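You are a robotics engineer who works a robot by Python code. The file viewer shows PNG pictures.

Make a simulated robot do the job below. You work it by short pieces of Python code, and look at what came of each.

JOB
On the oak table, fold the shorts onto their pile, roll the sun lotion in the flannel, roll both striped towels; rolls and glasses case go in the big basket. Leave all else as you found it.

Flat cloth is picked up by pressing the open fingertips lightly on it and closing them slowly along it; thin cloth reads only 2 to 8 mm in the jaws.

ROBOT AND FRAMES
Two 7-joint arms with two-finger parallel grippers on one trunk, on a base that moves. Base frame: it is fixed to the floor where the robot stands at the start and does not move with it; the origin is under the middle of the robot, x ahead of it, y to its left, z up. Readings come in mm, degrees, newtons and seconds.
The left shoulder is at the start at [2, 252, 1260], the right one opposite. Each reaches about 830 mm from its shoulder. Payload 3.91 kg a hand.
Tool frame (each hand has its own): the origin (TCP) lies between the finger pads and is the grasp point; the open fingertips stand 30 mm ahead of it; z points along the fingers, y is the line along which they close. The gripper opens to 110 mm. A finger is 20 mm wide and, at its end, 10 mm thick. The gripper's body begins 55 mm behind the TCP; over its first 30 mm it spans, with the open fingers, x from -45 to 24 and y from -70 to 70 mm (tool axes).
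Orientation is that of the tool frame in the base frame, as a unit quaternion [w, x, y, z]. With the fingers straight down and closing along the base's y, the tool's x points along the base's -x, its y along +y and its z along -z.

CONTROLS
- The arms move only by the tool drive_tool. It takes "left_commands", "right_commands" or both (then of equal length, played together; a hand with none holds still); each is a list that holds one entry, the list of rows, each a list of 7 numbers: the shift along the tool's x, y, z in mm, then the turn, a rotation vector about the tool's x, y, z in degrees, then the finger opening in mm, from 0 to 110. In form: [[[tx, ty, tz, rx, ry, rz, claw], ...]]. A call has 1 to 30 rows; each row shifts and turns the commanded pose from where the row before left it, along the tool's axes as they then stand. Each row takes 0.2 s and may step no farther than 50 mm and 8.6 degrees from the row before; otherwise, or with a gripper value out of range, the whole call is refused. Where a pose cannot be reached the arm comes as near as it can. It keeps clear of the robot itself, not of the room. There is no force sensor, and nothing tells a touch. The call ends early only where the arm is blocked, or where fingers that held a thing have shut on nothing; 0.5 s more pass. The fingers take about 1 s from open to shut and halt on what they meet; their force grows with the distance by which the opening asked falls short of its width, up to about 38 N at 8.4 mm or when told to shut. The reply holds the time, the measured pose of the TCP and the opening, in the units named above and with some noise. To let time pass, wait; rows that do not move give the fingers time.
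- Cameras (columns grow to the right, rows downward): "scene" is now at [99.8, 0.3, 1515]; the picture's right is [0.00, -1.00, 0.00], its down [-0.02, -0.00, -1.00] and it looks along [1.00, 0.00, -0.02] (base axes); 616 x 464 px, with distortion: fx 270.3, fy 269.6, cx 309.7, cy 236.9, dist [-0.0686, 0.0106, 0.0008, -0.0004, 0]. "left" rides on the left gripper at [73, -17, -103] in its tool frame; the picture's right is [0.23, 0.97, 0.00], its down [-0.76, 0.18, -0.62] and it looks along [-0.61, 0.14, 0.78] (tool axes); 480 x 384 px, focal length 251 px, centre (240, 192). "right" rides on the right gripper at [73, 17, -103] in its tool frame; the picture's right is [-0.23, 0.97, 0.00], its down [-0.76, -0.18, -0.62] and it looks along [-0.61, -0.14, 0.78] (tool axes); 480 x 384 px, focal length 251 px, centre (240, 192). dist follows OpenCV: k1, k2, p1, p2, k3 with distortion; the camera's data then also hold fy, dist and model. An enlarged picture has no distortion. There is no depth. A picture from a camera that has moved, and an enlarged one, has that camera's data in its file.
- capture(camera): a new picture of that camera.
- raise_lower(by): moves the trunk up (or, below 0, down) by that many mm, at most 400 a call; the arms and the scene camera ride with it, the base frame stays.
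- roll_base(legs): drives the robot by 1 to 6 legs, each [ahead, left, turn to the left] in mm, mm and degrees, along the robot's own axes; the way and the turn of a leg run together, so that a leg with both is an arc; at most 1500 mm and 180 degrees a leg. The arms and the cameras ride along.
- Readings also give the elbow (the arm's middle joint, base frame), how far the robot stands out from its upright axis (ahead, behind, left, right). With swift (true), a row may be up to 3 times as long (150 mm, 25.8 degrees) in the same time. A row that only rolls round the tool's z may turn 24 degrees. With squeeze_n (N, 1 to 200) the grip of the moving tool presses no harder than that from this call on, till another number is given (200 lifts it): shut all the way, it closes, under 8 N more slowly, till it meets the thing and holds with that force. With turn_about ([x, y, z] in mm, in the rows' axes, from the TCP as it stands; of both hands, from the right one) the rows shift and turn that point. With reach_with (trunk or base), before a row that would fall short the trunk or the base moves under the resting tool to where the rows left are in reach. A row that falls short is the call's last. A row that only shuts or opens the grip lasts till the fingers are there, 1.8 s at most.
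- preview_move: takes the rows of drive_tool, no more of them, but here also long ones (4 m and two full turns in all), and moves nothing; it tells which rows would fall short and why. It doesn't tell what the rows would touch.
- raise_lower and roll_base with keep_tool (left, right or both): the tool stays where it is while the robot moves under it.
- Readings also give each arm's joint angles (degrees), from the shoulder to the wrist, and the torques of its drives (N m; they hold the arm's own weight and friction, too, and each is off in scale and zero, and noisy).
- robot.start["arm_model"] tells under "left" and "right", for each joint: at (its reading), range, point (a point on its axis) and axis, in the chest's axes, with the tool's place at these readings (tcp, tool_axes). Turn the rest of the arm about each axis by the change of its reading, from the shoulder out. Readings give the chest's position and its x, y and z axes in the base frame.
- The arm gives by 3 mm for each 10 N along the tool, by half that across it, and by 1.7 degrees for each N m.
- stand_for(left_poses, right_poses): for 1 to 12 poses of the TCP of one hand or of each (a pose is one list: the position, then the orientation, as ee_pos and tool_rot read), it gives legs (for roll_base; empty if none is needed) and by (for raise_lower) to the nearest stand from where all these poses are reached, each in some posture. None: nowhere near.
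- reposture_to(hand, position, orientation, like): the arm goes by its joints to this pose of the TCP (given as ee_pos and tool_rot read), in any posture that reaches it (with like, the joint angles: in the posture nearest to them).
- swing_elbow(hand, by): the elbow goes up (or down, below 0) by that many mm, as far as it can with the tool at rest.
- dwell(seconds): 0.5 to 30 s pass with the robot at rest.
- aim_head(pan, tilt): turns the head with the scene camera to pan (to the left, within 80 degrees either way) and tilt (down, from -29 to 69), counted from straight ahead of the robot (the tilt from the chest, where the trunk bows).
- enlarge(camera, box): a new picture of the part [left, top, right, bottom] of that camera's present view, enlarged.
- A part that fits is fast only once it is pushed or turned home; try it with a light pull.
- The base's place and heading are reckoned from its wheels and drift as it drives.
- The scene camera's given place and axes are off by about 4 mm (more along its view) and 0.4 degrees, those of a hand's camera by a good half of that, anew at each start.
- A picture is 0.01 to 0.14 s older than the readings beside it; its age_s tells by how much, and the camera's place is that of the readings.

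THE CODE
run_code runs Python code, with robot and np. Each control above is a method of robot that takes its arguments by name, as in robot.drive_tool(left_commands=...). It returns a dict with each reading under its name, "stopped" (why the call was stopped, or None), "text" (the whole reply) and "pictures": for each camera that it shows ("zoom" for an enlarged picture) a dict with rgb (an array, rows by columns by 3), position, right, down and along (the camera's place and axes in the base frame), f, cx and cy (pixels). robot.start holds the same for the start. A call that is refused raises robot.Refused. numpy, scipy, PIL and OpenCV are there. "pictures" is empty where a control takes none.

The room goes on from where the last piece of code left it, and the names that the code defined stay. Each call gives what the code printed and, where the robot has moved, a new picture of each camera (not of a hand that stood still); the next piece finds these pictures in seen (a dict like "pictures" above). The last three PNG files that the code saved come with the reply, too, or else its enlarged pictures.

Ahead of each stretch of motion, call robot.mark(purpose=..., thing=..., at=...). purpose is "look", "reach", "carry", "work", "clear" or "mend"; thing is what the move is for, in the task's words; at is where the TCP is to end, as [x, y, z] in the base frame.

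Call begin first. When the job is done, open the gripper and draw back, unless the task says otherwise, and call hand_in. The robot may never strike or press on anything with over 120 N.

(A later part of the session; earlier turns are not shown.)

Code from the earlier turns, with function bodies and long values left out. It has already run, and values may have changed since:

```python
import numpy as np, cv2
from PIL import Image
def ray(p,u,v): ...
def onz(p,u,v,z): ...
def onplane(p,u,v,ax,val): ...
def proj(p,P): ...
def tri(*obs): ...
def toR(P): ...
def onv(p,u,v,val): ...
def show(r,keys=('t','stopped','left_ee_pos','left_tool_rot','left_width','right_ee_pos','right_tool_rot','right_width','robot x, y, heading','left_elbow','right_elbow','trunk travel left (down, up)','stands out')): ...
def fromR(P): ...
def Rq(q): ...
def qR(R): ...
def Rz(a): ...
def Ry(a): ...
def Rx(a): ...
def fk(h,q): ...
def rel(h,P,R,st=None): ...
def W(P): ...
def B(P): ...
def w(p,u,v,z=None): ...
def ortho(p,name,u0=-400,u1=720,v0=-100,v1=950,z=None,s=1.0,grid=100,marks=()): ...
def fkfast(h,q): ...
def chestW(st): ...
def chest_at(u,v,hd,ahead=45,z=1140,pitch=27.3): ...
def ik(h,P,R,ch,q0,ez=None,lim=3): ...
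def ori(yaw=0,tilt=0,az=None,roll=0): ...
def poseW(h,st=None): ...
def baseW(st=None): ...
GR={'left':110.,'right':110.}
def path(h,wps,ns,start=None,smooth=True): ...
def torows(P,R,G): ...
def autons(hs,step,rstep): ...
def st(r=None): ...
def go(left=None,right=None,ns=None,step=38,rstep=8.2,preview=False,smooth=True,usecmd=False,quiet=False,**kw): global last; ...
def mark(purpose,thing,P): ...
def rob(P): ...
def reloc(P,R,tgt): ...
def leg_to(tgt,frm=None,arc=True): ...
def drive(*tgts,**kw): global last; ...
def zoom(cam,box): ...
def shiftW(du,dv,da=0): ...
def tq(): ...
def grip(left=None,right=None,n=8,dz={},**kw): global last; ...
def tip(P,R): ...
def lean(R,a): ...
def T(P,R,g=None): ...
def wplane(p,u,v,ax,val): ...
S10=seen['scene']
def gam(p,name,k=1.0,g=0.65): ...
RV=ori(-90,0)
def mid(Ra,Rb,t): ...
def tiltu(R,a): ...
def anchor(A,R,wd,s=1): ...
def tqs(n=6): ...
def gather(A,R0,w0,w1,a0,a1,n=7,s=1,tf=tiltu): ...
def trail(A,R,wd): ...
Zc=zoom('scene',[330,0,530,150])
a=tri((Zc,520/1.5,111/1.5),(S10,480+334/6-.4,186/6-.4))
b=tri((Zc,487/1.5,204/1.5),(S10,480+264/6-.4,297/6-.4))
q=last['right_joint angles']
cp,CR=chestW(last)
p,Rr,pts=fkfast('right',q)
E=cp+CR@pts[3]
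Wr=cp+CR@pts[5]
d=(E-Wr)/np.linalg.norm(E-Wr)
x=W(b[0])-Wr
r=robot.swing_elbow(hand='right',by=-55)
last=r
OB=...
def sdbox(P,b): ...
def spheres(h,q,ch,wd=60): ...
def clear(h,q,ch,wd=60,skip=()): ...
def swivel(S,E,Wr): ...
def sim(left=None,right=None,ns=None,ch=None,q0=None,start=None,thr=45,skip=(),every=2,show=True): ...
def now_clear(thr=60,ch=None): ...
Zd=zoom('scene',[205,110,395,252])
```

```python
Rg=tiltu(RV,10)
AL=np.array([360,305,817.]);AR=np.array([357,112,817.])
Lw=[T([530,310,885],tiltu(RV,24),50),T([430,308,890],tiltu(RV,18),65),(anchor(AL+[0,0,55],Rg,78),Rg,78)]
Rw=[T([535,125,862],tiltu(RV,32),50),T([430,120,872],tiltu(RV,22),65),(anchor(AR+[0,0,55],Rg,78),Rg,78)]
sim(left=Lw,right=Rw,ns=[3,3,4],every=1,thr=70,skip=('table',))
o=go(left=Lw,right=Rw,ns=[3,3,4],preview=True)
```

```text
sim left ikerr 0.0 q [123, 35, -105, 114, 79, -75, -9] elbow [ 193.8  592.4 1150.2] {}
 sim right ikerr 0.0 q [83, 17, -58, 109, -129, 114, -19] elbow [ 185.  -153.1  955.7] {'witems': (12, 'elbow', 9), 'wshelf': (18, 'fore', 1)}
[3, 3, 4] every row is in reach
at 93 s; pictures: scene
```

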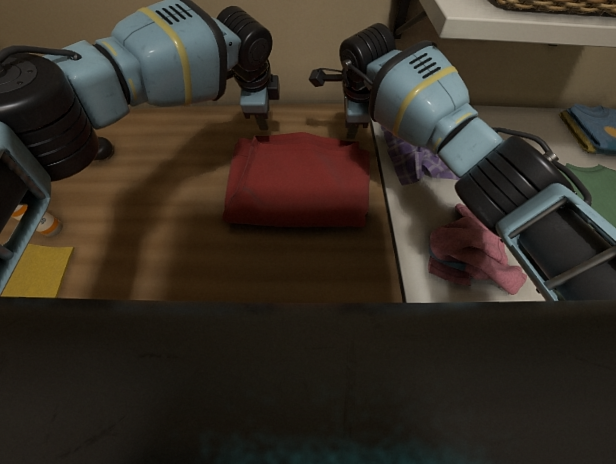

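```python
mark('reach','folded shorts',Rw[-1][0])
r=go(left=Lw[:2],right=Rw[:2],ns=[3,3],quiet=True);print(W(last['right_elbow']))
if W(last['right_elbow'])[2]<1030:
    r=robot.swing_elbow(hand='right',by=1065-W(last['right_elbow'])[2]);last=r
now_clear()
r=go(left=Lw[2:],right=Rw[2:],ns=[4]);now_clear()
```

```text
[ 208.3 -144.3  997.1]
left {}
right {'wshelf': (58, 'fore')}
left err [-0.5  0.5  0.7] 0.4
right err [-1.2 -0.8  0.5] 0.2
 left: p[315.8 305.5 895.5] z[0.17, -0.0, -0.99] y[0.99, 0.0, 0.17] w 78.0 elbow[ 192.7  592.4 1155. ] q[124, 35, -106, 114, 80, -74, -9]
 right: p[312.2 111.2 895.3] z[0.17, 0.0, -0.98] y[0.98, -0.0, 0.17] w 78.0 elbow[ 214.4 -189.8 1054. ] q[103, 24, -82, 109, -112, 95, -7]
 t 96.9 base [-152.3  170.8    0.4] chest z 1139.5 stopped None
left {}
right {}
at 97 s; pictures: scene, right, left
```

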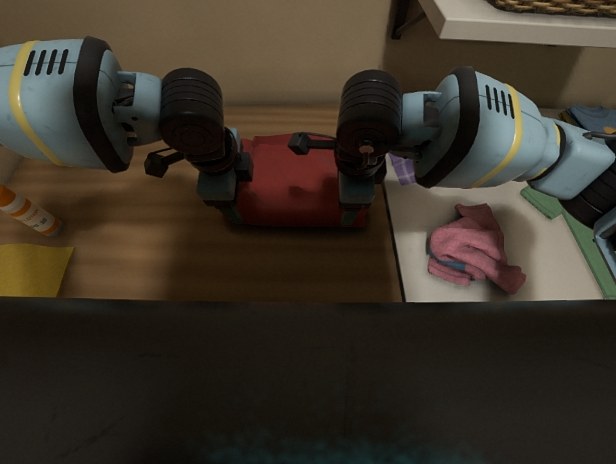

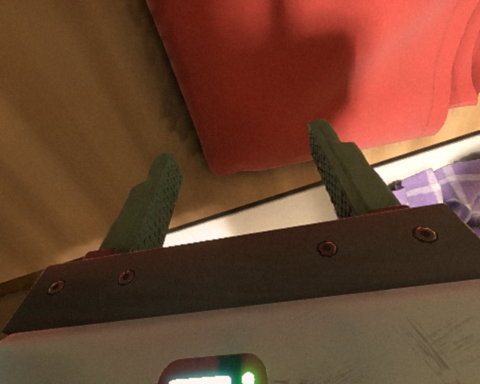

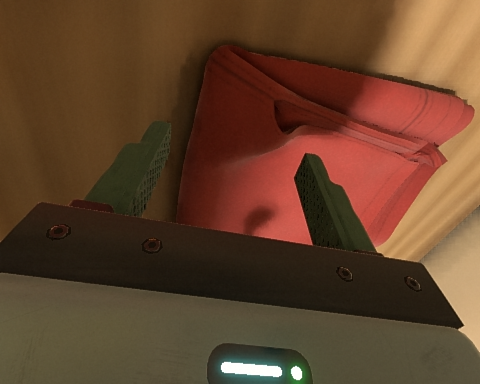

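```python
L19=seen['left'];R19=seen['right']
nl=[w(L19,*uv,815) for uv in[(206,70),(190,130),(179,210)]];nr=[w(R19,*uv,815) for uv in[(150,10),(185,100),(210,165)]]
print(nl,nr)
AL[0]=np.interp(305,[p[1] for p in nl][::-1],[p[0] for p in nl][::-1])+64
AR[0]=np.interp(112,[p[1] for p in nr][::-1],[p[0] for p in nr][::-1])+64
AL[1]=298;print(AL,AR)
r=go(left=[(anchor(AL+[0,0,15],Rg,78),Rg,78),(anchor(AL,Rg,78),Rg,78)],right=[(anchor(AR+[0,0,15],Rg,78),Rg,78),(anchor(AR,Rg,78),Rg,78)],ns=[2,3]);tq()
```

```text
[array([299.3, 333.8, 815. ]), array([293.7, 289.4, 815. ]), array([292.5, 204.2, 815. ])] [array([291.3, 187.7, 815. ]), array([292.4, 135. , 815. ]), array([293.3,  79.7, 815. ])]
[359.7 298.  817. ] [356.7 112.  817. ]
left err [0.7 0.5 0.1] 0.4
right err [ 0.9  0.3 -0.4] 0.2
 left: p[316.8 298.5 839.9] z[0.17, 0.0, -0.99] y[0.99, -0.0, 0.17] w 78.0 elbow[ 201.   580.  1122.1] q[118, 33, -109, 111, 73, -71, -8]
 right: p[314.  112.3 839.4] z[0.17, 0.0, -0.98] y[0.98, -0.0, 0.17] w 78.0 elbow[ 207.1 -187.4 1027.1] q[98, 24, -85, 106, -118, 90, -8]
 t 98.2 base [-152.3  170.8    0.4] chest z 1139.5 stopped None
[11.3, 1.19, 9.56, -1.92, -0.38, -0.01, 0.29] [15.36, -0.92, 7.31, 2.28, -0.04, 0.06, 0.14]
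at 98 s; pictures: scene, right, left
```

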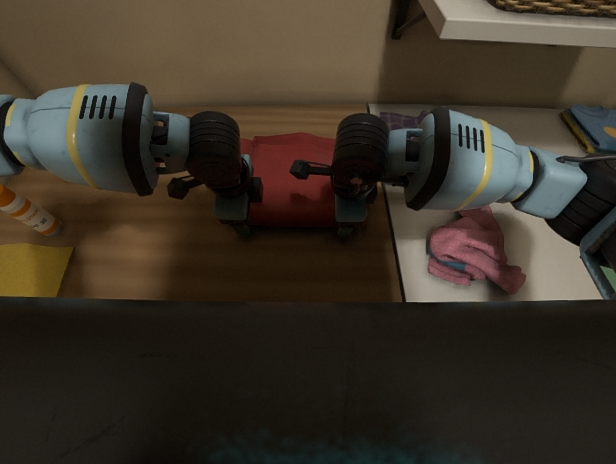

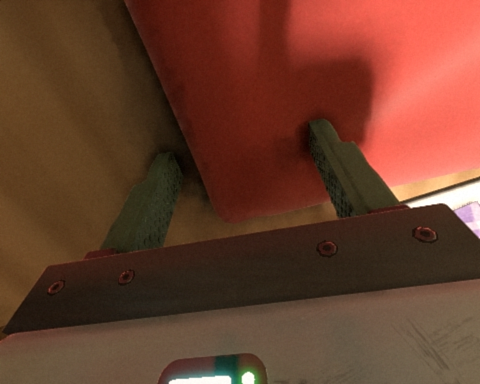

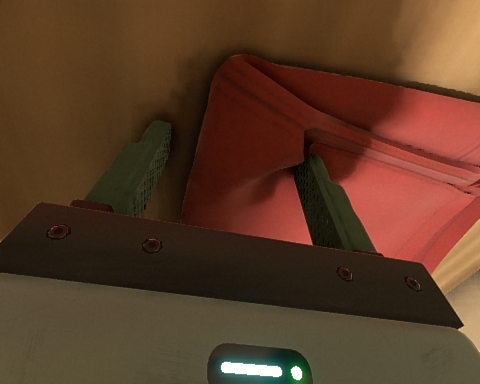

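```python
AL[2]=812;AR[2]=812
R7=tiltu(RV,7)
mark('work','folded shorts',AR+[-12,0,28])
r=go(left=[(anchor(AL,R7,78),R7,78)]+gather(AL,RV,78,14,7,16,n=7),right=[(anchor(AR,R7,78),R7,78)]+gather(AR,RV,78,14,7,16,n=7),ns=[2]+[1]*8);tq()
Za=zoom('left',[120,40,360,232]);Zb=zoom('right',[120,60,360,252]);gam(Za,'o1.png',1.5,0.6);gam(Zb,'o2.png',1.5,0.6)
```

```text
left err [ 0.7 -2.   5.3] 1.2
right err [-0.2  0.7  1.7] 0.5
 left: p[345.4 296.  844.2] z[0.29, -0.01, -0.96] y[0.96, -0.0, 0.29] w 12.5 elbow[ 203.2  576.2 1125.1] q[119, 32, -110, 110, 66, -69, -5]
 right: p[341.6 112.7 840.6] z[0.28, 0.0, -0.96] y[0.96, 0.01, 0.28] w 8.4 elbow[ 209.  -186.3 1028.9] q[99, 24, -86, 104, -123, 88, -10]
 t 101.3 base [-152.3  170.8    0.4] chest z 1138.2 stopped None
[8.95, 2.23, 5.28, -1.69, 0.28, -0.78, 0.26] [14.8, 0.49, 6.44, 1.66, -0.05, 0.33, 0.1]
at 101 s; pictures: scene, right, left, o1.png, o2.png
```

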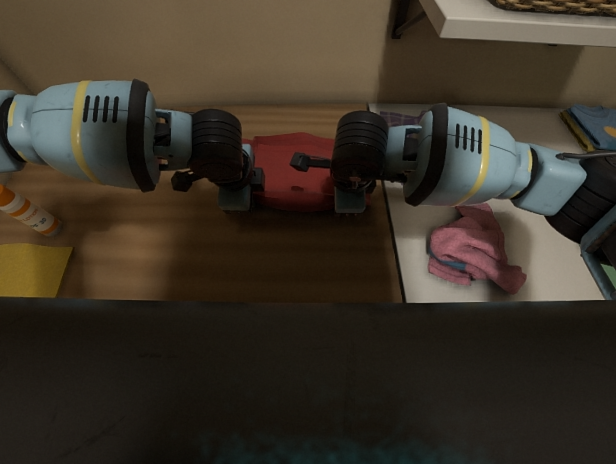

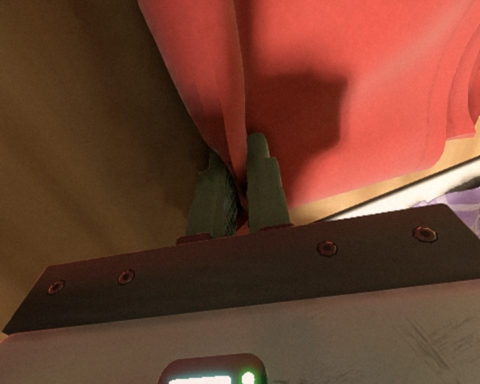

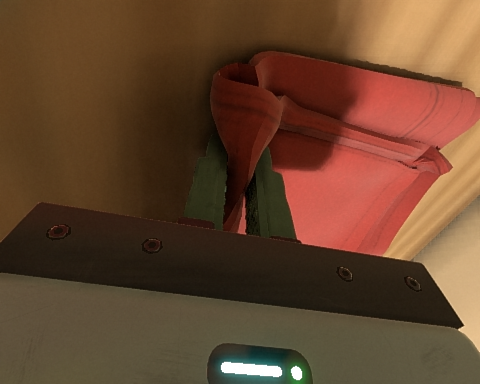

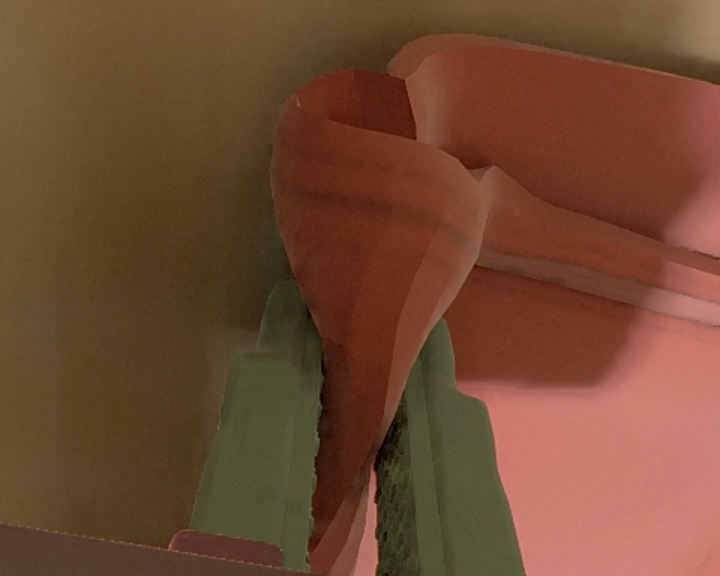

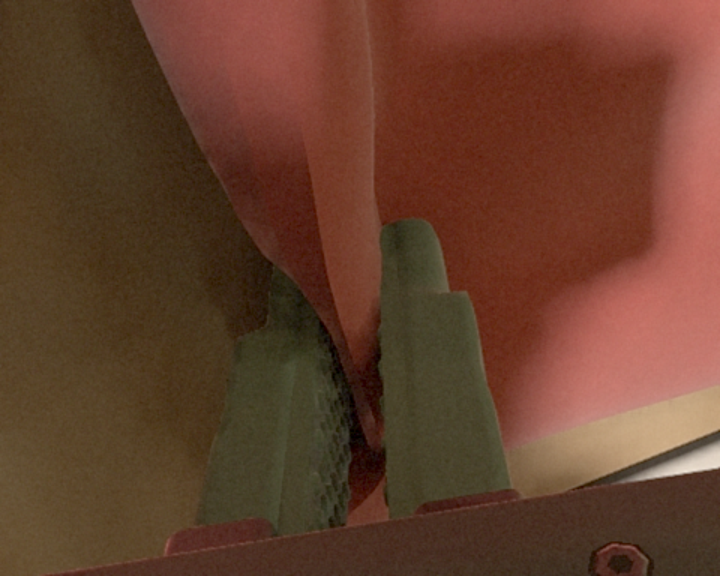

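```python
Rf=tiltu(RV,14)
Lw=[T([358,297,870],Rf),T([352,292,980],Rf),T([325,265,1048],Rf),T([290,200,1062],Rf)]
Rw=[T([355,112,870],Rf),T([350,107,980],Rf),T([323,80,1048],Rf),T([288,15,1062],Rf)]
sim(left=Lw,right=Rw,ns=[3,4,3,3],thr=70,skip=('table',))
o=go(left=Lw,right=Rw,ns=[3,4,3,3],preview=True)
if 'every row' in o['text']:
    mark('carry','folded shorts',[-230,830,860])
    r=go(left=Lw,right=Rw,ns=[3,4,3,3]);now_clear()
```

```text
sim left ikerr 0.0 q [143, 19, -91, 108, 101, -89, -2] elbow [ 198.7  506.2 1266.7] {}
 sim right ikerr 0.0 q [119, 38, -64, 120, -89, 111, -9] elbow [ 187.2 -263.2 1150.4] {}
[3, 4, 3, 3] every row is in reach
left err [ 4.  -0.5 -4.8] 1.0
right err [ 0.7 -0.1 -0.8] 0.4
 left: p[ 286.8  199.5 1086.3] z[0.23, 0.01, -0.97] y[0.97, -0.0, 0.23] w 11.6 elbow[ 200.8  503.6 1265.9] q[142, 19, -92, 107, 101, -89, -2]
 right: p[ 281.4   14.9 1090.3] z[0.24, -0.01, -0.97] y[0.97, 0.0, 0.24] w 8.1 elbow[ 173.9 -274.7 1192.1] q[129, 41, -76, 120, -85, 102, -10]
 t 105.0 base [-152.3  170.8    0.4] chest z 1138.9 stopped None
left {}
right {}
at 105 s; pictures: scene, right, left
```

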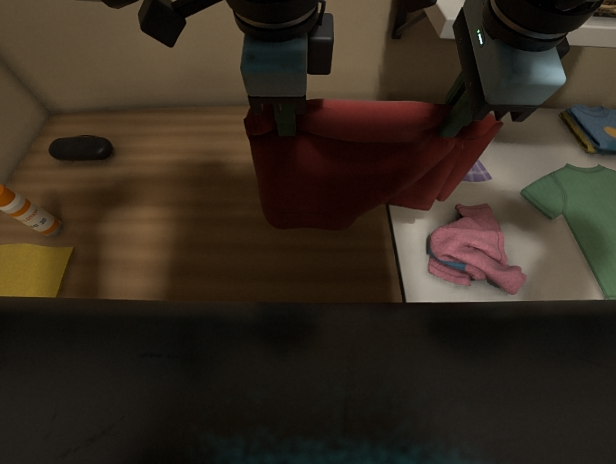

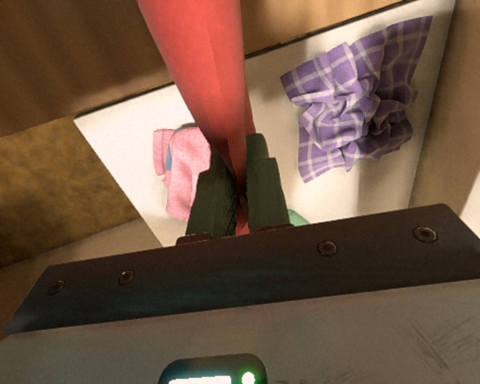

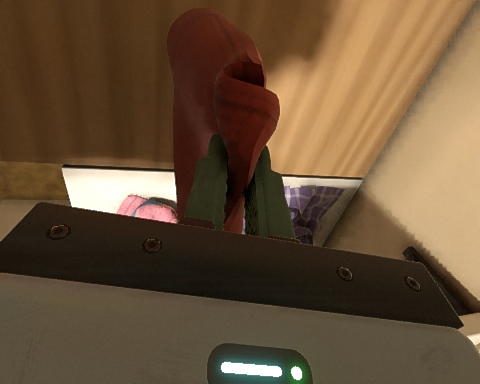

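```python
def chest_rel():
    u,v,h=baseW();cp,CR=chestW(last);return Rz(h).T@(cp-[u,v,0]),Rz(h).T@CR
def chest_for(t):
    p,R=chest_rel();return np.array([t[0],t[1],0])+Rz(t[2])@p,Rz(t[2])@R
def simdrive(*tgts,thr=70,q=None,skip=()):
    frm=baseW();worst={}
    for tg in tgts:
        lg=leg_to(tg,frm)
        for s in np.linspace(0,1,15):
            t=lg[2]*s;d=Rz(frm[2]+t/2)@np.array([lg[0]*s,lg[1]*s,0])*np.sinc(t/360);b=(frm[0]+d[0],frm[1]+d[1],frm[2]+t)
            ch=chest_for(b)
            for h in('left','right'):
                for n,(dd,part) in clear(h,(q or {}).get(h,last[h+'_joint angles']),ch,GR[h],skip).items():
                    if dd<worst.get((h,n),(1e9,))[0]: worst[(h,n)]=(round(dd),part,np.round(b).tolist())
            body=np.array([[b[0],b[1],0]])+np.array([[x,y,790] for x,y in[(40,150),(40,0),(40,-150),(-100,195),(-100,-195),(-290,120),(-290,-120)]])@Rz(b[2]).T
            for n in('table','wing','wtable','counter'):
                dd=sdbox(body,OB[n]).min()
                if dd<worst.get(('body',n),(1e9,))[0]: worst[('body',n)]=(round(dd),np.round(b).tolist())
        frm=tg
    print({k:v for k,v in worst.items() if v[0]<thr})
T4=(-240,190,90)
simdrive((-270,90,60),T4)
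ch=chest_for(T4);Rb=Rz(180)@RV   # closing along u, inner finger towards -u
def Rlay(a,fw=0): return Rx(fw)@Rz(180)@tiltu(RV,a)
st0={h:(np.array([T4[0],T4[1],0])+Rz(T4[2]-baseW()[2])@(poseW(h)[0]-[*baseW()[:2],0]),Rz(T4[2]-baseW()[2])@poseW(h)[1]) for h in('left','right')}
print(st0)
def pair(c,ang,z,Rl,Rr,sp=185):
    d=Rz(ang)@np.array([0,sp/2,0]);c=np.array([c[0],c[1],z]);return T(c+d,Rl),T(c-d,Rr)
wp=[pair((-110,680),130,1062,Rz(130)@tiltu(RV,6),Rz(130)@tiltu(RV,10)),pair((-30,735),180,1055,Rlay(-8),Rlay(0,8)),pair((-35,735),180,1015,Rlay(-8),Rlay(0,8)),pair((-130,735),180,935,Rlay(6),Rlay(12,8)),pair((-232,735),180,845,Rlay(16),Rlay(20,8)),pair((-290,735),180,845,Rlay(16),Rlay(20,8))]
q=sim(left=[a for a,b in wp],right=[b for a,b in wp],ns=[5,6,2,4,4,3],ch=ch,start=st0,thr=70,skip=('table','wing'))
```

```text
{('left', 'shelf'): (44, 'body', [-240.0, 190.0, 90.0]), ('left', 'towels'): (32, 'elbow', [-246.0, 125.0, 43.0]), ('body', 'table'): (45, [-240.0, 190.0, 90.0])}
{'left': (array([-265.6,  629.3, 1086.3]), array([[-1. ,  0. , -0. ],
       [ 0. ,  1. ,  0.2],
       [ 0. ,  0.2, -1. ]])), 'right': (array([ -81. ,  622.7, 1090.3]), array([[-1. ,  0. ,  0. ],
       [ 0. ,  1. ,  0.2],
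       [-0. ,  0.2, -1. ]]))}
 sim left ikerr 0.0 q [134, 4, -122, 95, 104, -75, 83] elbow [-490.   575.4 1207.6] {'shelf': (26, 'fore', 18), 'towels': (35, 'fore', 18), 'basket': (25, 'body', 24)}
 sim right ikerr 0.0 q [105, 3, -81, 53, -97, 69, -134] elbow [  -1.3  576.2 1061.9] {'wallL': (53, 'body', 24), 'shelf': (43, 'wrist', 24), 'basket': (31, 'body', 24)}
at 105 s; pictures: none, as the robot has not moved
```

```python
r=drive((-275,65,62),(-245,180,90))
```

```text
legs [[-167.7, -28.3, 61.6], [120.0, -1.3, 28.0]] took 7.9
 left: p[-252.5  623.9 1085.9] z[0.0, 0.22, -0.97] y[0.05, 0.97, 0.22] w 10.4 elbow[-560.5  553.  1265.3] q[142, 19, -92, 107, 101, -89, -2]
 right: p[ -67.4  609.8 1090.2] z[0.02, 0.24, -0.97] y[0.05, 0.97, 0.24] w 8.1 elbow[ 216.3  486.9 1192. ] q[129, 41, -76, 120, -85, 102, -10]
 t 112.9 base [-243.4  180.2   87.5] chest z 1138.9 stopped None
at 113 s; pictures: scene, right, left
```

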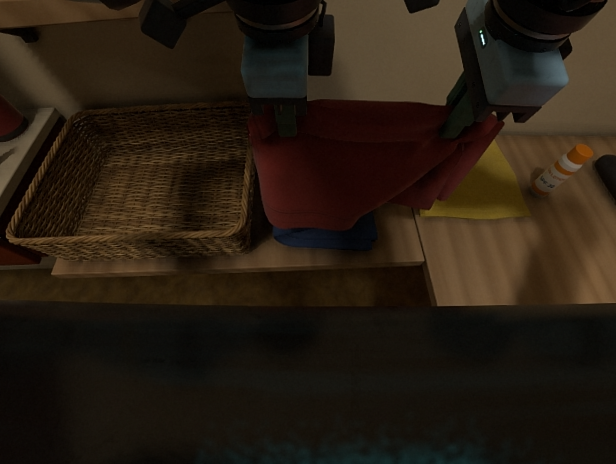

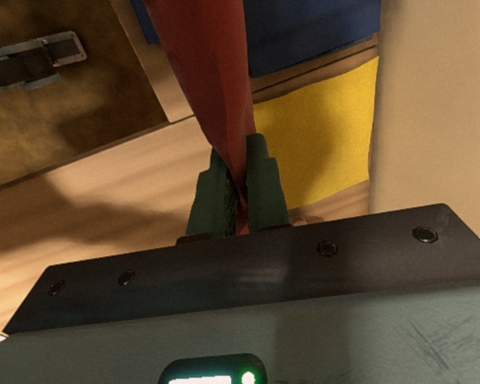

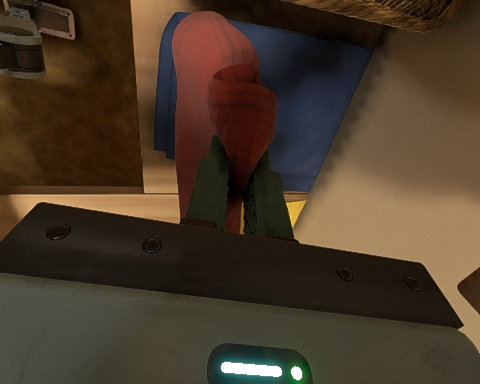

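```python
S20=seen['scene'];L20=seen['left'];R20=seen['right']
ZT=801.
ortho(S20,'o1.png',u0=-850,u1=400,v1=980,v0=450,s=0.8,z=801,grid=100)
ortho(L20,'o2.png',u0=-400,u1=100,v1=950,v0=500,s=1.6,z=822,grid=50)
print('inner corner',w(S20,426,261),w(R20,169,123),w(L20,144,193),'wing end',w(S20,52,274),'front edge',w(S20,436,305),w(R20,0,187),'wall',w(S20,560,135),w(R20,369,200),w(L20,380,45))
Za=zoom('scene',[0,90,280,300]);gam(Za,'o3.png',1.5,0.6)
```

```text
inner corner [ -1.9 551.6 801. ] [-11.8 549.3 801. ] [ -5.1 550.9 801. ] wing end [-740.9  554.5  801. ] front edge [ -4.  465.3 801. ] [-11.6 275.6 801. ] wall [475.2 902.  801. ] [327.9 899.1 801. ] [-301.7  906.5  801. ]
at 115 s; pictures: o1.png, o2.png, o3.png
```

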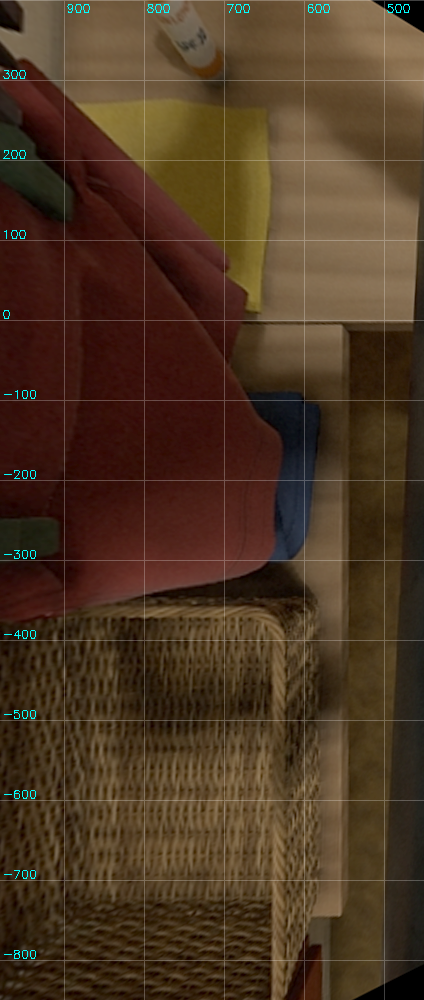

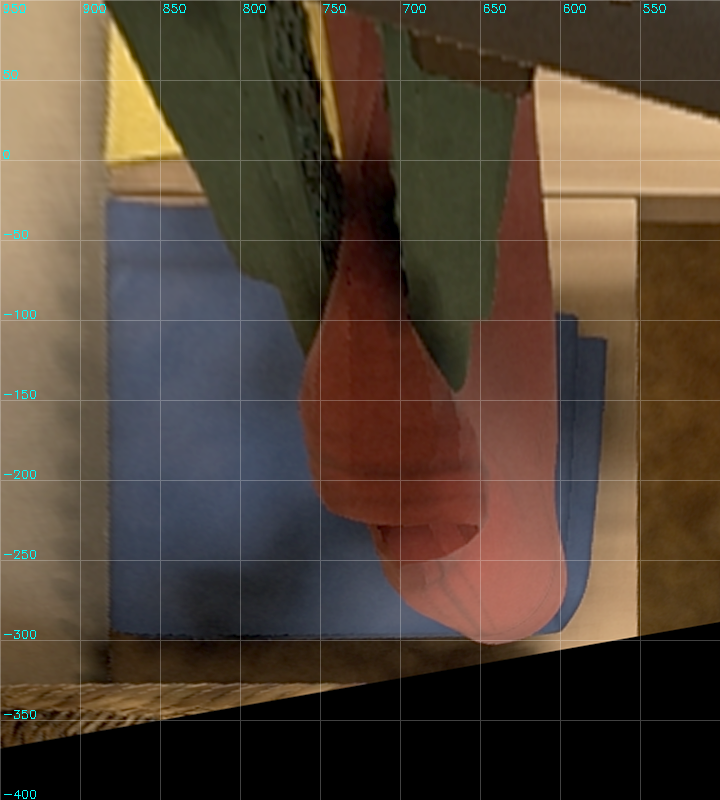

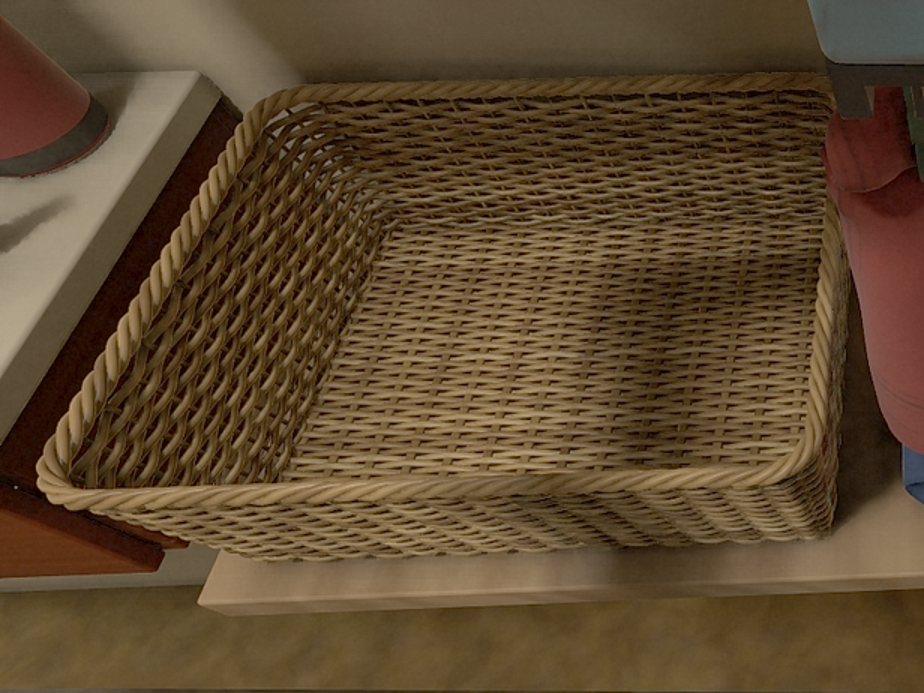

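```python
Zs=zoom('left',[400,220,480,340]);gam(Zs,'o1.png',1,0.6)
Zt=zoom('scene',[0,0,200,60]);gam(Zt,'o2.png',1,0.6)
shiftW(-5,-6)
print('cam',W(L20['position']),W(S20['position']))
for v in (700,715,730): print(wplane(L20,458,287,1,v))
for z in (1150,1160,1175,1185): print(z,w(S20,0,29,z),w(S20,130,14,z))
print('rim',[w(Za,u/1.5,v/1.5,903) for u,v in[(37,480),(790,487),(826,400),(838,220),(270,92),(820,75)]])
```

```text
cam [-321.5  593.4 1183.1] [-232.2  366.6 1282.1]
[-250.2  700.  1154.6]
[-240.2  715.  1150.5]
[-230.2  730.  1146.5]
1150 [-567.5  719.5 1150. ] [-418.9  730.8 1150. ]
1160 [-542.1  692.8 1160. ] [-404.7  703.2 1160. ]
1175 [-504.1  652.8 1175. ] [-383.6  661.9 1175. ]
1185 [-478.7  626.  1185. ] [-369.4  634.3 1185. ]
rim [array([-746.8,  593.9,  903. ]), array([-341.9,  571.7,  903. ]), array([-326.2,  627. ,  903. ]), array([-327.4,  767.5,  903. ]), array([-745.7,  913.5,  903. ]), array([-349.,  915.,  903.])]
at 115 s; pictures: o1.png, o2.png
```

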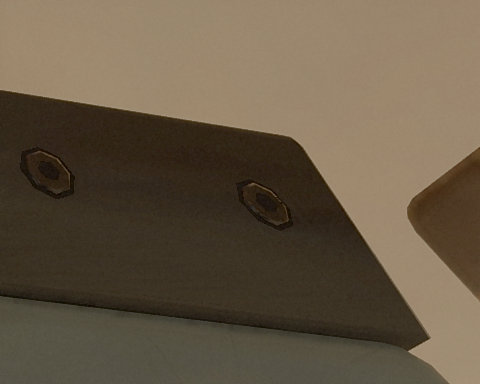

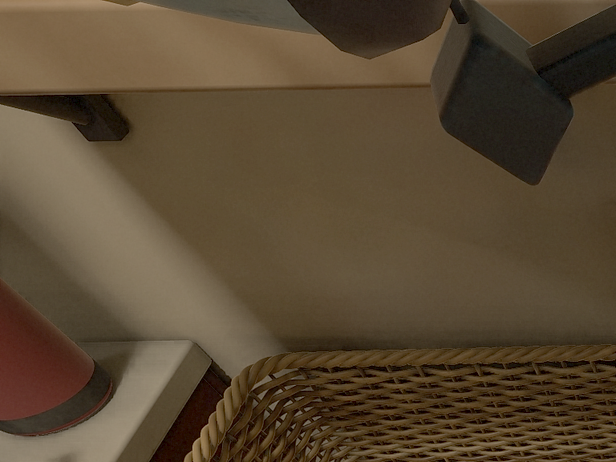

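```python
OB['basket']=[-750,-324,568,912,800,908];OB['wallL'][2]=908;OB['bracket']=[-330,-270,790,915,1030,1150]
wp=[pair((-105,680),132,1060,Rz(132)@tiltu(RV,5),Rz(132)@tiltu(RV,9)),pair((-18,726),180,1048,Rlay(-8),Rlay(0,9))]
wp2=[pair((-28,728),180,1014,Rlay(-8),Rlay(1,9)),pair((-90,728),180,965,Rlay(0),Rlay(8,9)),pair((-170,728),180,897,Rlay(10),Rlay(16,9)),pair((-243,728),180,838,Rlay(17),Rlay(21,9))]
al=wp+wp2
q=sim(left=[a for a,b in al],right=[b for a,b in al],ns=[6,6,2,3,3,4],thr=70,skip=('table','wing'))
o=go(left=[a for a,b in al],right=[b for a,b in al],ns=[6,6,2,3,3,4],preview=True)
if 'every row' in o['text']:
    mark('carry','folded shorts',wp2[-1][1][0])
    r=go(left=[a for a,b in wp],right=[b for a,b in wp],ns=[6,6]);now_clear()
```

```text
sim left ikerr 0.0 q [132, -1, -122, 91, 105, -76, 86] elbow [-443.5  585.2 1198.8] {'shelf': (25, 'fore', 20), 'towels': (36, 'fore', 20), 'basket': (65, 'body', 24)}
 sim right ikerr 0.0 q [103, 8, -81, 60, -98, 68, -135] elbow [  46.   562.7 1053.1] {'wallL': (54, 'body', 24), 'shelf': (67, 'wrist', 22), 'bracket': (48, 'wrist', 24)}
[6, 6, 2, 3, 3, 4] left hand would fall short: row 10, 11 (row 10: the arm would meet the robot's body; short by 31.0 mm and 8.0 degrees; another posture of the arm reaches the last pose; with reach_with the robot looks for a place from which the rows are in reach)
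at 115 s; pictures: scene
```

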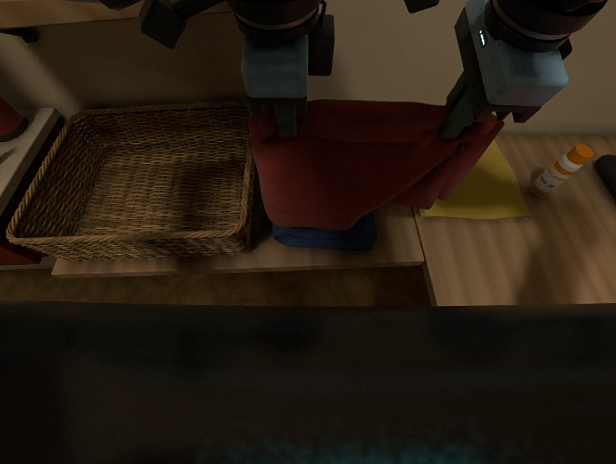

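```python
for tl,u0 in ((-16,-20),(-22,-20),(-26,-25)):
    wp=[pair((-105,690),132,1060,Rz(132)@tiltu(RV,0),Rz(132)@tiltu(RV,9)),pair((u0,728),180,1046,Rlay(tl),Rlay(0,9))]
    wp2=[pair((u0-10,728),180,1014,Rlay(tl+2),Rlay(1,9)),pair((-90,728),180,965,Rlay(tl/2+2),Rlay(8,9)),pair((-170,728),180,897,Rlay(5),Rlay(16,9)),pair((-243,728),180,838,Rlay(17),Rlay(21,9))]
    al=wp+wp2
    o=go(left=[a for a,b in al],right=[b for a,b in al],ns=[6,7,2,3,3,4],preview=True)
    if 'every row' in o['text']: break
q=sim(left=[a for a,b in al],right=[b for a,b in al],ns=[6,7,2,3,3,4],thr=70,skip=('table','wing'))
if 'every row' in o['text']:
    mark('carry','folded shorts',wp2[-1][1][0])
    r=go(left=[a for a,b in wp],right=[b for a,b in wp],ns=[6,7]);now_clear()
```

```text
[6, 7, 2, 3, 3, 4] every row is in reach
 sim left ikerr 0.0 q [133, -1, -122, 91, 106, -75, 86] elbow [-442.   584.4 1201.2] {'shelf': (23, 'fore', 22), 'towels': (30, 'fore', 20), 'basket': (65, 'body', 25)}
 sim right ikerr 0.0 q [103, 8, -81, 60, -98, 68, -135] elbow [  46.   562.7 1053.3] {'wallL': (53, 'body', 12), 'shelf': (68, 'wrist', 24), 'bracket': (48, 'wrist', 25)}
left err [0.5 0.2 0.4] 0.4
right err [-1.2 -0.7 -1. ] 0.4
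 left: p[ -27.8  635.7 1075.2] z[0.28, 0.0, -0.96] y[-0.96, 0.0, -0.28] w 9.9 elbow[-375.7  567.4 1201.9] q[130, -12, -82, 66, 101, -84, 83]
 right: p[ -21.2  815.1 1074.6] z[0.0, 0.16, -0.99] y[-1.0, -0.01, -0.0] w 7.8 elbow[ 148.7  540.9 1176.9] q[125, 26, -79, 69, -95, 99, -141]
 t 119.6 base [-238.3  186.4   87.6] chest z 1137.4 stopped None
left {'shelf': (49, 'fore'), 'towels': (45, 'fore')}
right {'wallL': (58, 'body')}
at 120 s; pictures: scene, right, left
```

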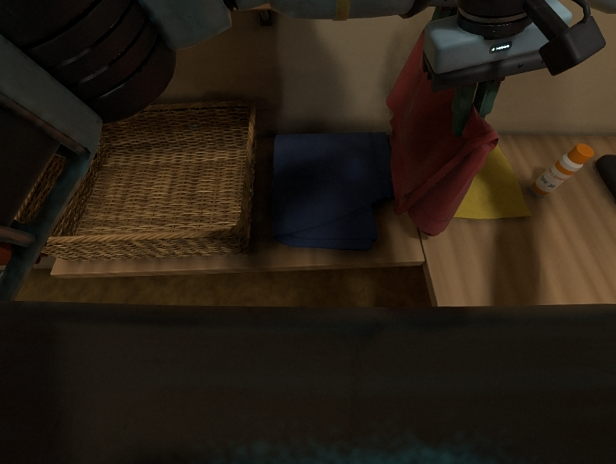

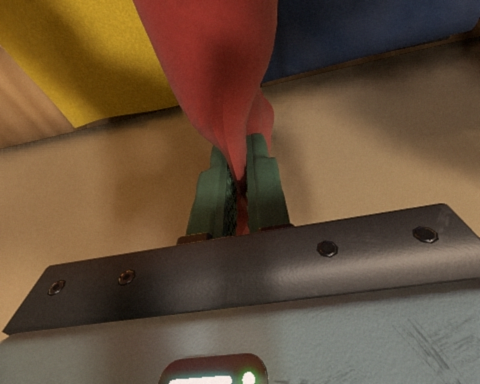

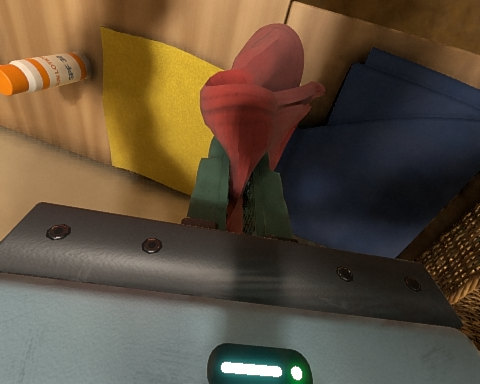

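```python
S21=seen['scene'];L21=seen['left'];R21=seen['right']
a=tri((S21,432,234),(L21,277,24));b=tri((S21,397,212),(L21,321,86));print(W(a[0]),a[1],W(b[0]),b[1])
a=tri((S21,376,245),(L21,374,48));print('pile',W(a[0]),a[1]);a=tri((S21,372,206),(L21,328,124));print('pile',W(a[0]),a[1])
Za=zoom('scene',[250,20,530,260]);gam(Za,'o3.png',1.5,0.6)
ortho(S21,'o1.png',u0=-400,u1=100,v1=950,v0=500,s=1.6,z=815,grid=50)
```

```text
[  1.9 583.6 858.6] [4.5, 4.5] [-62.7 622.9 876.3] [1.9, 1.9]
pile [-101.3  577.5  839.9] [0.5, 0.5]
pile [-92.6 672.2 828.4] [0.8, 0.8]
at 121 s; pictures: o3.png, o1.png
```

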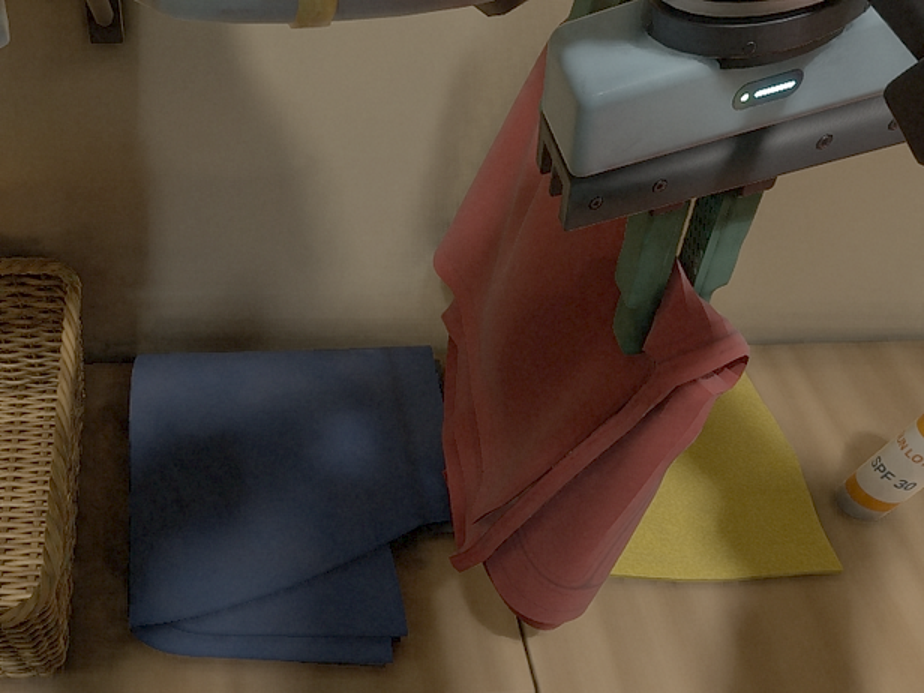

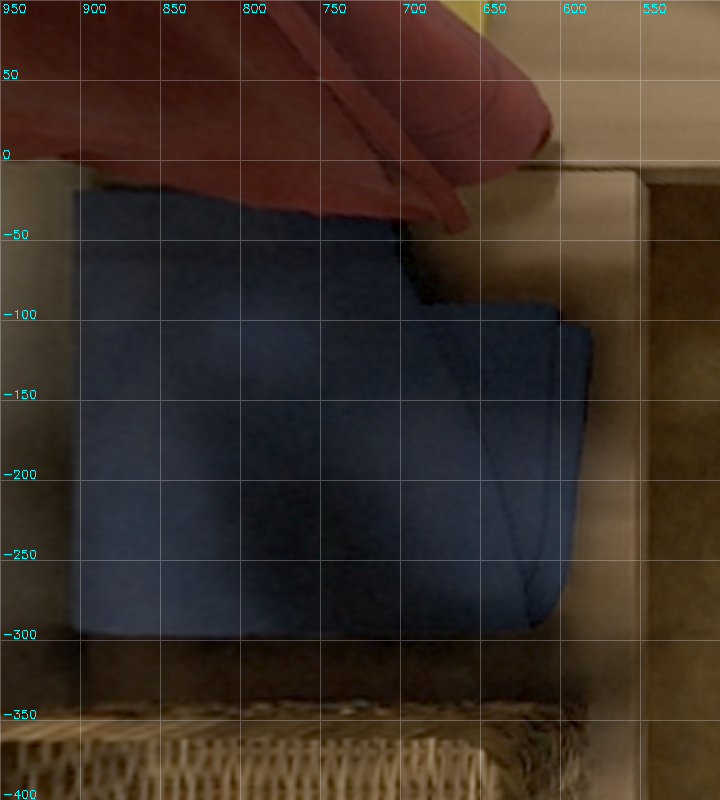

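```python
wp2=[pair((-22,728),180,1008,Rlay(-16),Rlay(1,9)),pair((-68,728),180,986,Rlay(-10),Rlay(6,9)),pair((-128,728),180,948,Rlay(-2),Rlay(12,9)),pair((-190,728),180,895,Rlay(8),Rlay(17,9)),pair((-240,728),180,850,Rlay(16),Rlay(21,9))]
ns=[3,2,3,3,4]
q=sim(left=[a for a,b in wp2],right=[b for a,b in wp2],ns=ns,thr=70,skip=('table','wing'))
o=go(left=[a for a,b in wp2],right=[b for a,b in wp2],ns=ns,preview=True)
if 'every row' in o['text']:
    r=go(left=[a for a,b in wp2],right=[b for a,b in wp2],ns=ns);now_clear();tq()
```

```text
sim left ikerr 0.0 q [121, 5, -106, 91, 93, -91, 88] elbow [-474.7  595.3 1141.6] {'shelf': (19, 'fore', 10), 'towels': (26, 'fore', 8)}
 sim right ikerr 0.0 q [104, 9, -79, 61, -98, 70, -134] elbow [  50.1  563.5 1054.9] {'wallL': (54, 'body', 15), 'shelf': (59, 'wrist', 12), 'bracket': (45, 'body', 14)}
[3, 2, 3, 3, 4] every row is in reach
left err [ 3.5 -1.5  6.1] 1.0
right err [ 1.6 -0.3  4.1] 0.3
 left: p[-228.2  634.   884.9] z[-0.26, 0.0, -0.97] y[-0.97, -0.01, 0.26] w 10.7 elbow[-475.5  594.5 1144.9] q[121, 5, -105, 92, 93, -90, 88]
 right: p[-227.7  815.8  881.8] z[-0.36, 0.15, -0.92] y[-0.93, -0.06, 0.35] w 8.4 elbow[  51.3  563.2 1059.9] q[104, 9, -80, 61, -98, 69, -134]
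 t 124.3 base [-238.2  186.4   87.5] chest z 1139.2 stopped None
left {'shelf': (35, 'fore'), 'towels': (52, 'elbow')}
right {'wallL': (54, 'body'), 'bracket': (45, 'body')}
[9.06, 3.13, 3.08, -2.22, 0.32, -2.0, 0.31] [16.67, -2.34, 5.27, 2.63, 0.46, -0.49, 0.14]
at 124 s; pictures: scene, right, left
```

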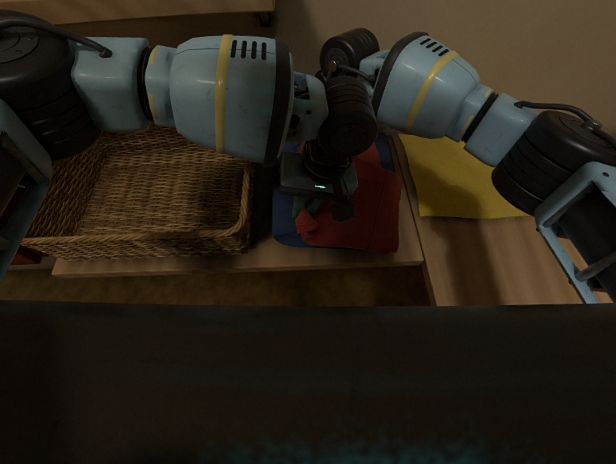

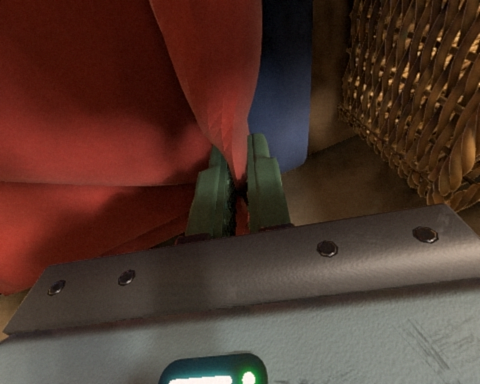

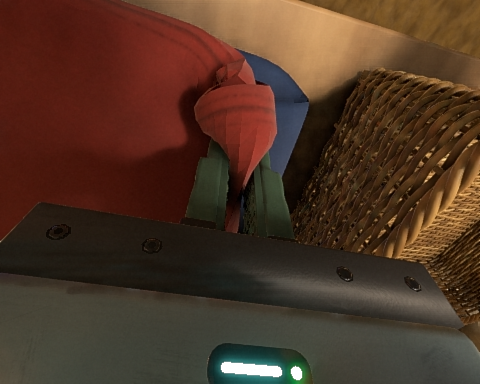

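```python
Rl=Rlay(16);Rr=Rlay(21,9)
Lw=[(trail([-232,635,860],Rl,30),Rl,30),(trail([-268,635,861],Rl,32),Rl,32),(trail([-255,630,915],Rl,36),Rl,36)]
Rw=[(trail([-234,820,859],Rr,28),Rr,28),(trail([-268,820,860],Rr,30),Rr,30),(trail([-225,805,905],Rr,36),Rr,36)]
ns=[3,3,3]
q=sim(left=Lw,right=Rw,ns=ns,thr=70,skip=('table','wing'),every=1)
mark('clear','folded shorts',Rw[-1][0])
r=go(left=Lw,right=Rw,ns=ns,usecmd=True);now_clear()
```

```text
sim left ikerr 0.0 q [128, 12, -102, 99, 98, -95, 88] elbow [-512.8  588.8 1185.1] {'shelf': (23, 'fore', 9), 'towels': (35, 'fore', 9), 'basket': (55, 'body', 6)}
 sim right ikerr 0.0 q [109, 11, -78, 68, -96, 74, -129] elbow [  64.6  565.2 1086.6] {'wallL': (55, 'body', 5), 'shelf': (19, 'wrist', 8), 'towels': (43, 'wrist', 9), 'basket': (57, 'body', 6), 'bracket': (3, 'body', 8)}
left err [-0.3 -1.6 -0.1] 0.3
right err [-0.4  0.2  0.9] 0.3
 left: p[-264.3  628.4  948.7] z[-0.27, -0.0, -0.96] y[-0.96, -0.0, 0.27] w 36.8 elbow[-513.3  590.  1185.1] q[127, 12, -102, 99, 98, -95, 88]
 right: p[-231.5  799.8  939.9] z[-0.36, 0.14, -0.92] y[-0.93, -0.05, 0.36] w 35.4 elbow[  65.5  565.3 1088.1] q[109, 11, -78, 68, -96, 74, -129]
 t 126.7 base [-238.4  186.4   87.6] chest z 1140.5 stopped None
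left {'shelf': (23, 'fore'), 'towels': (35, 'fore')}
right {'shelf': (24, 'wrist'), 'towels': (43, 'wrist'), 'bracket': (15, 'body')}
at 127 s; pictures: scene, right, left
```

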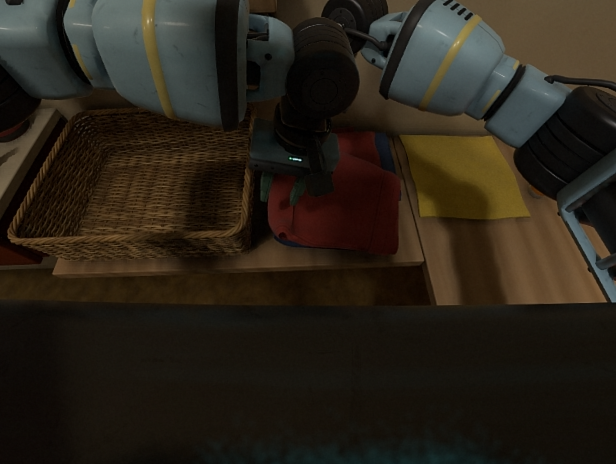

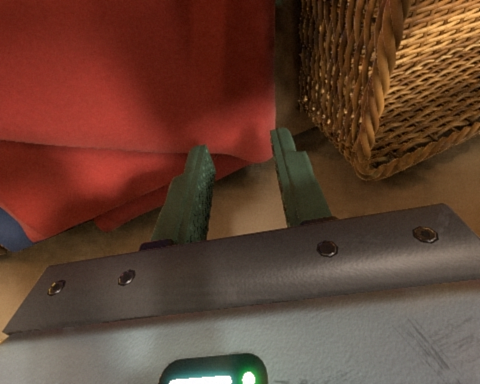

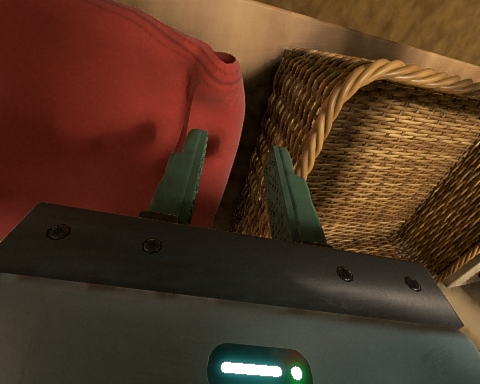

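```python
S22=seen['scene']
Image.fromarray(S21['rgb'][130:230,510:616]).resize((848,800),Image.BICUBIC).save('o1.png')
Image.fromarray(L21['rgb'][30:120,0:110]).resize((880,720),Image.BICUBIC).save('o2.png')
a=tri((S21,583,151),(L21,6,80));print('cap',W(a[0]),a[1])
print('base',w(S21,541,188),w(L21,82,66))
print('flannel',[w(S22,*uv,804) for uv in[(421,216),(530,215),(494,136),(401,136)]],[w(L21,*uv,804) for uv in [(102,28),(112,165)]])
ortho(S21,'o3.png',u0=-50,u1=450,v1=950,v0=550,s=1.6,z=803,grid=50)
```

```text
cap [299.9 709.9 937.8] [0.9, 0.9]
base [329.7 727.5 801. ] [313.2 718.3 801. ]
flannel [array([ 17.4, 659.7, 804. ]), array([267.3, 653.4, 804. ]), array([279.7, 901.2, 804. ]), array([ 25.9, 902.9, 804. ])] [array([265. , 651.2, 804. ]), array([272.6, 901.3, 804. ])]
at 127 s; pictures: o1.png, o2.png, o3.png
```

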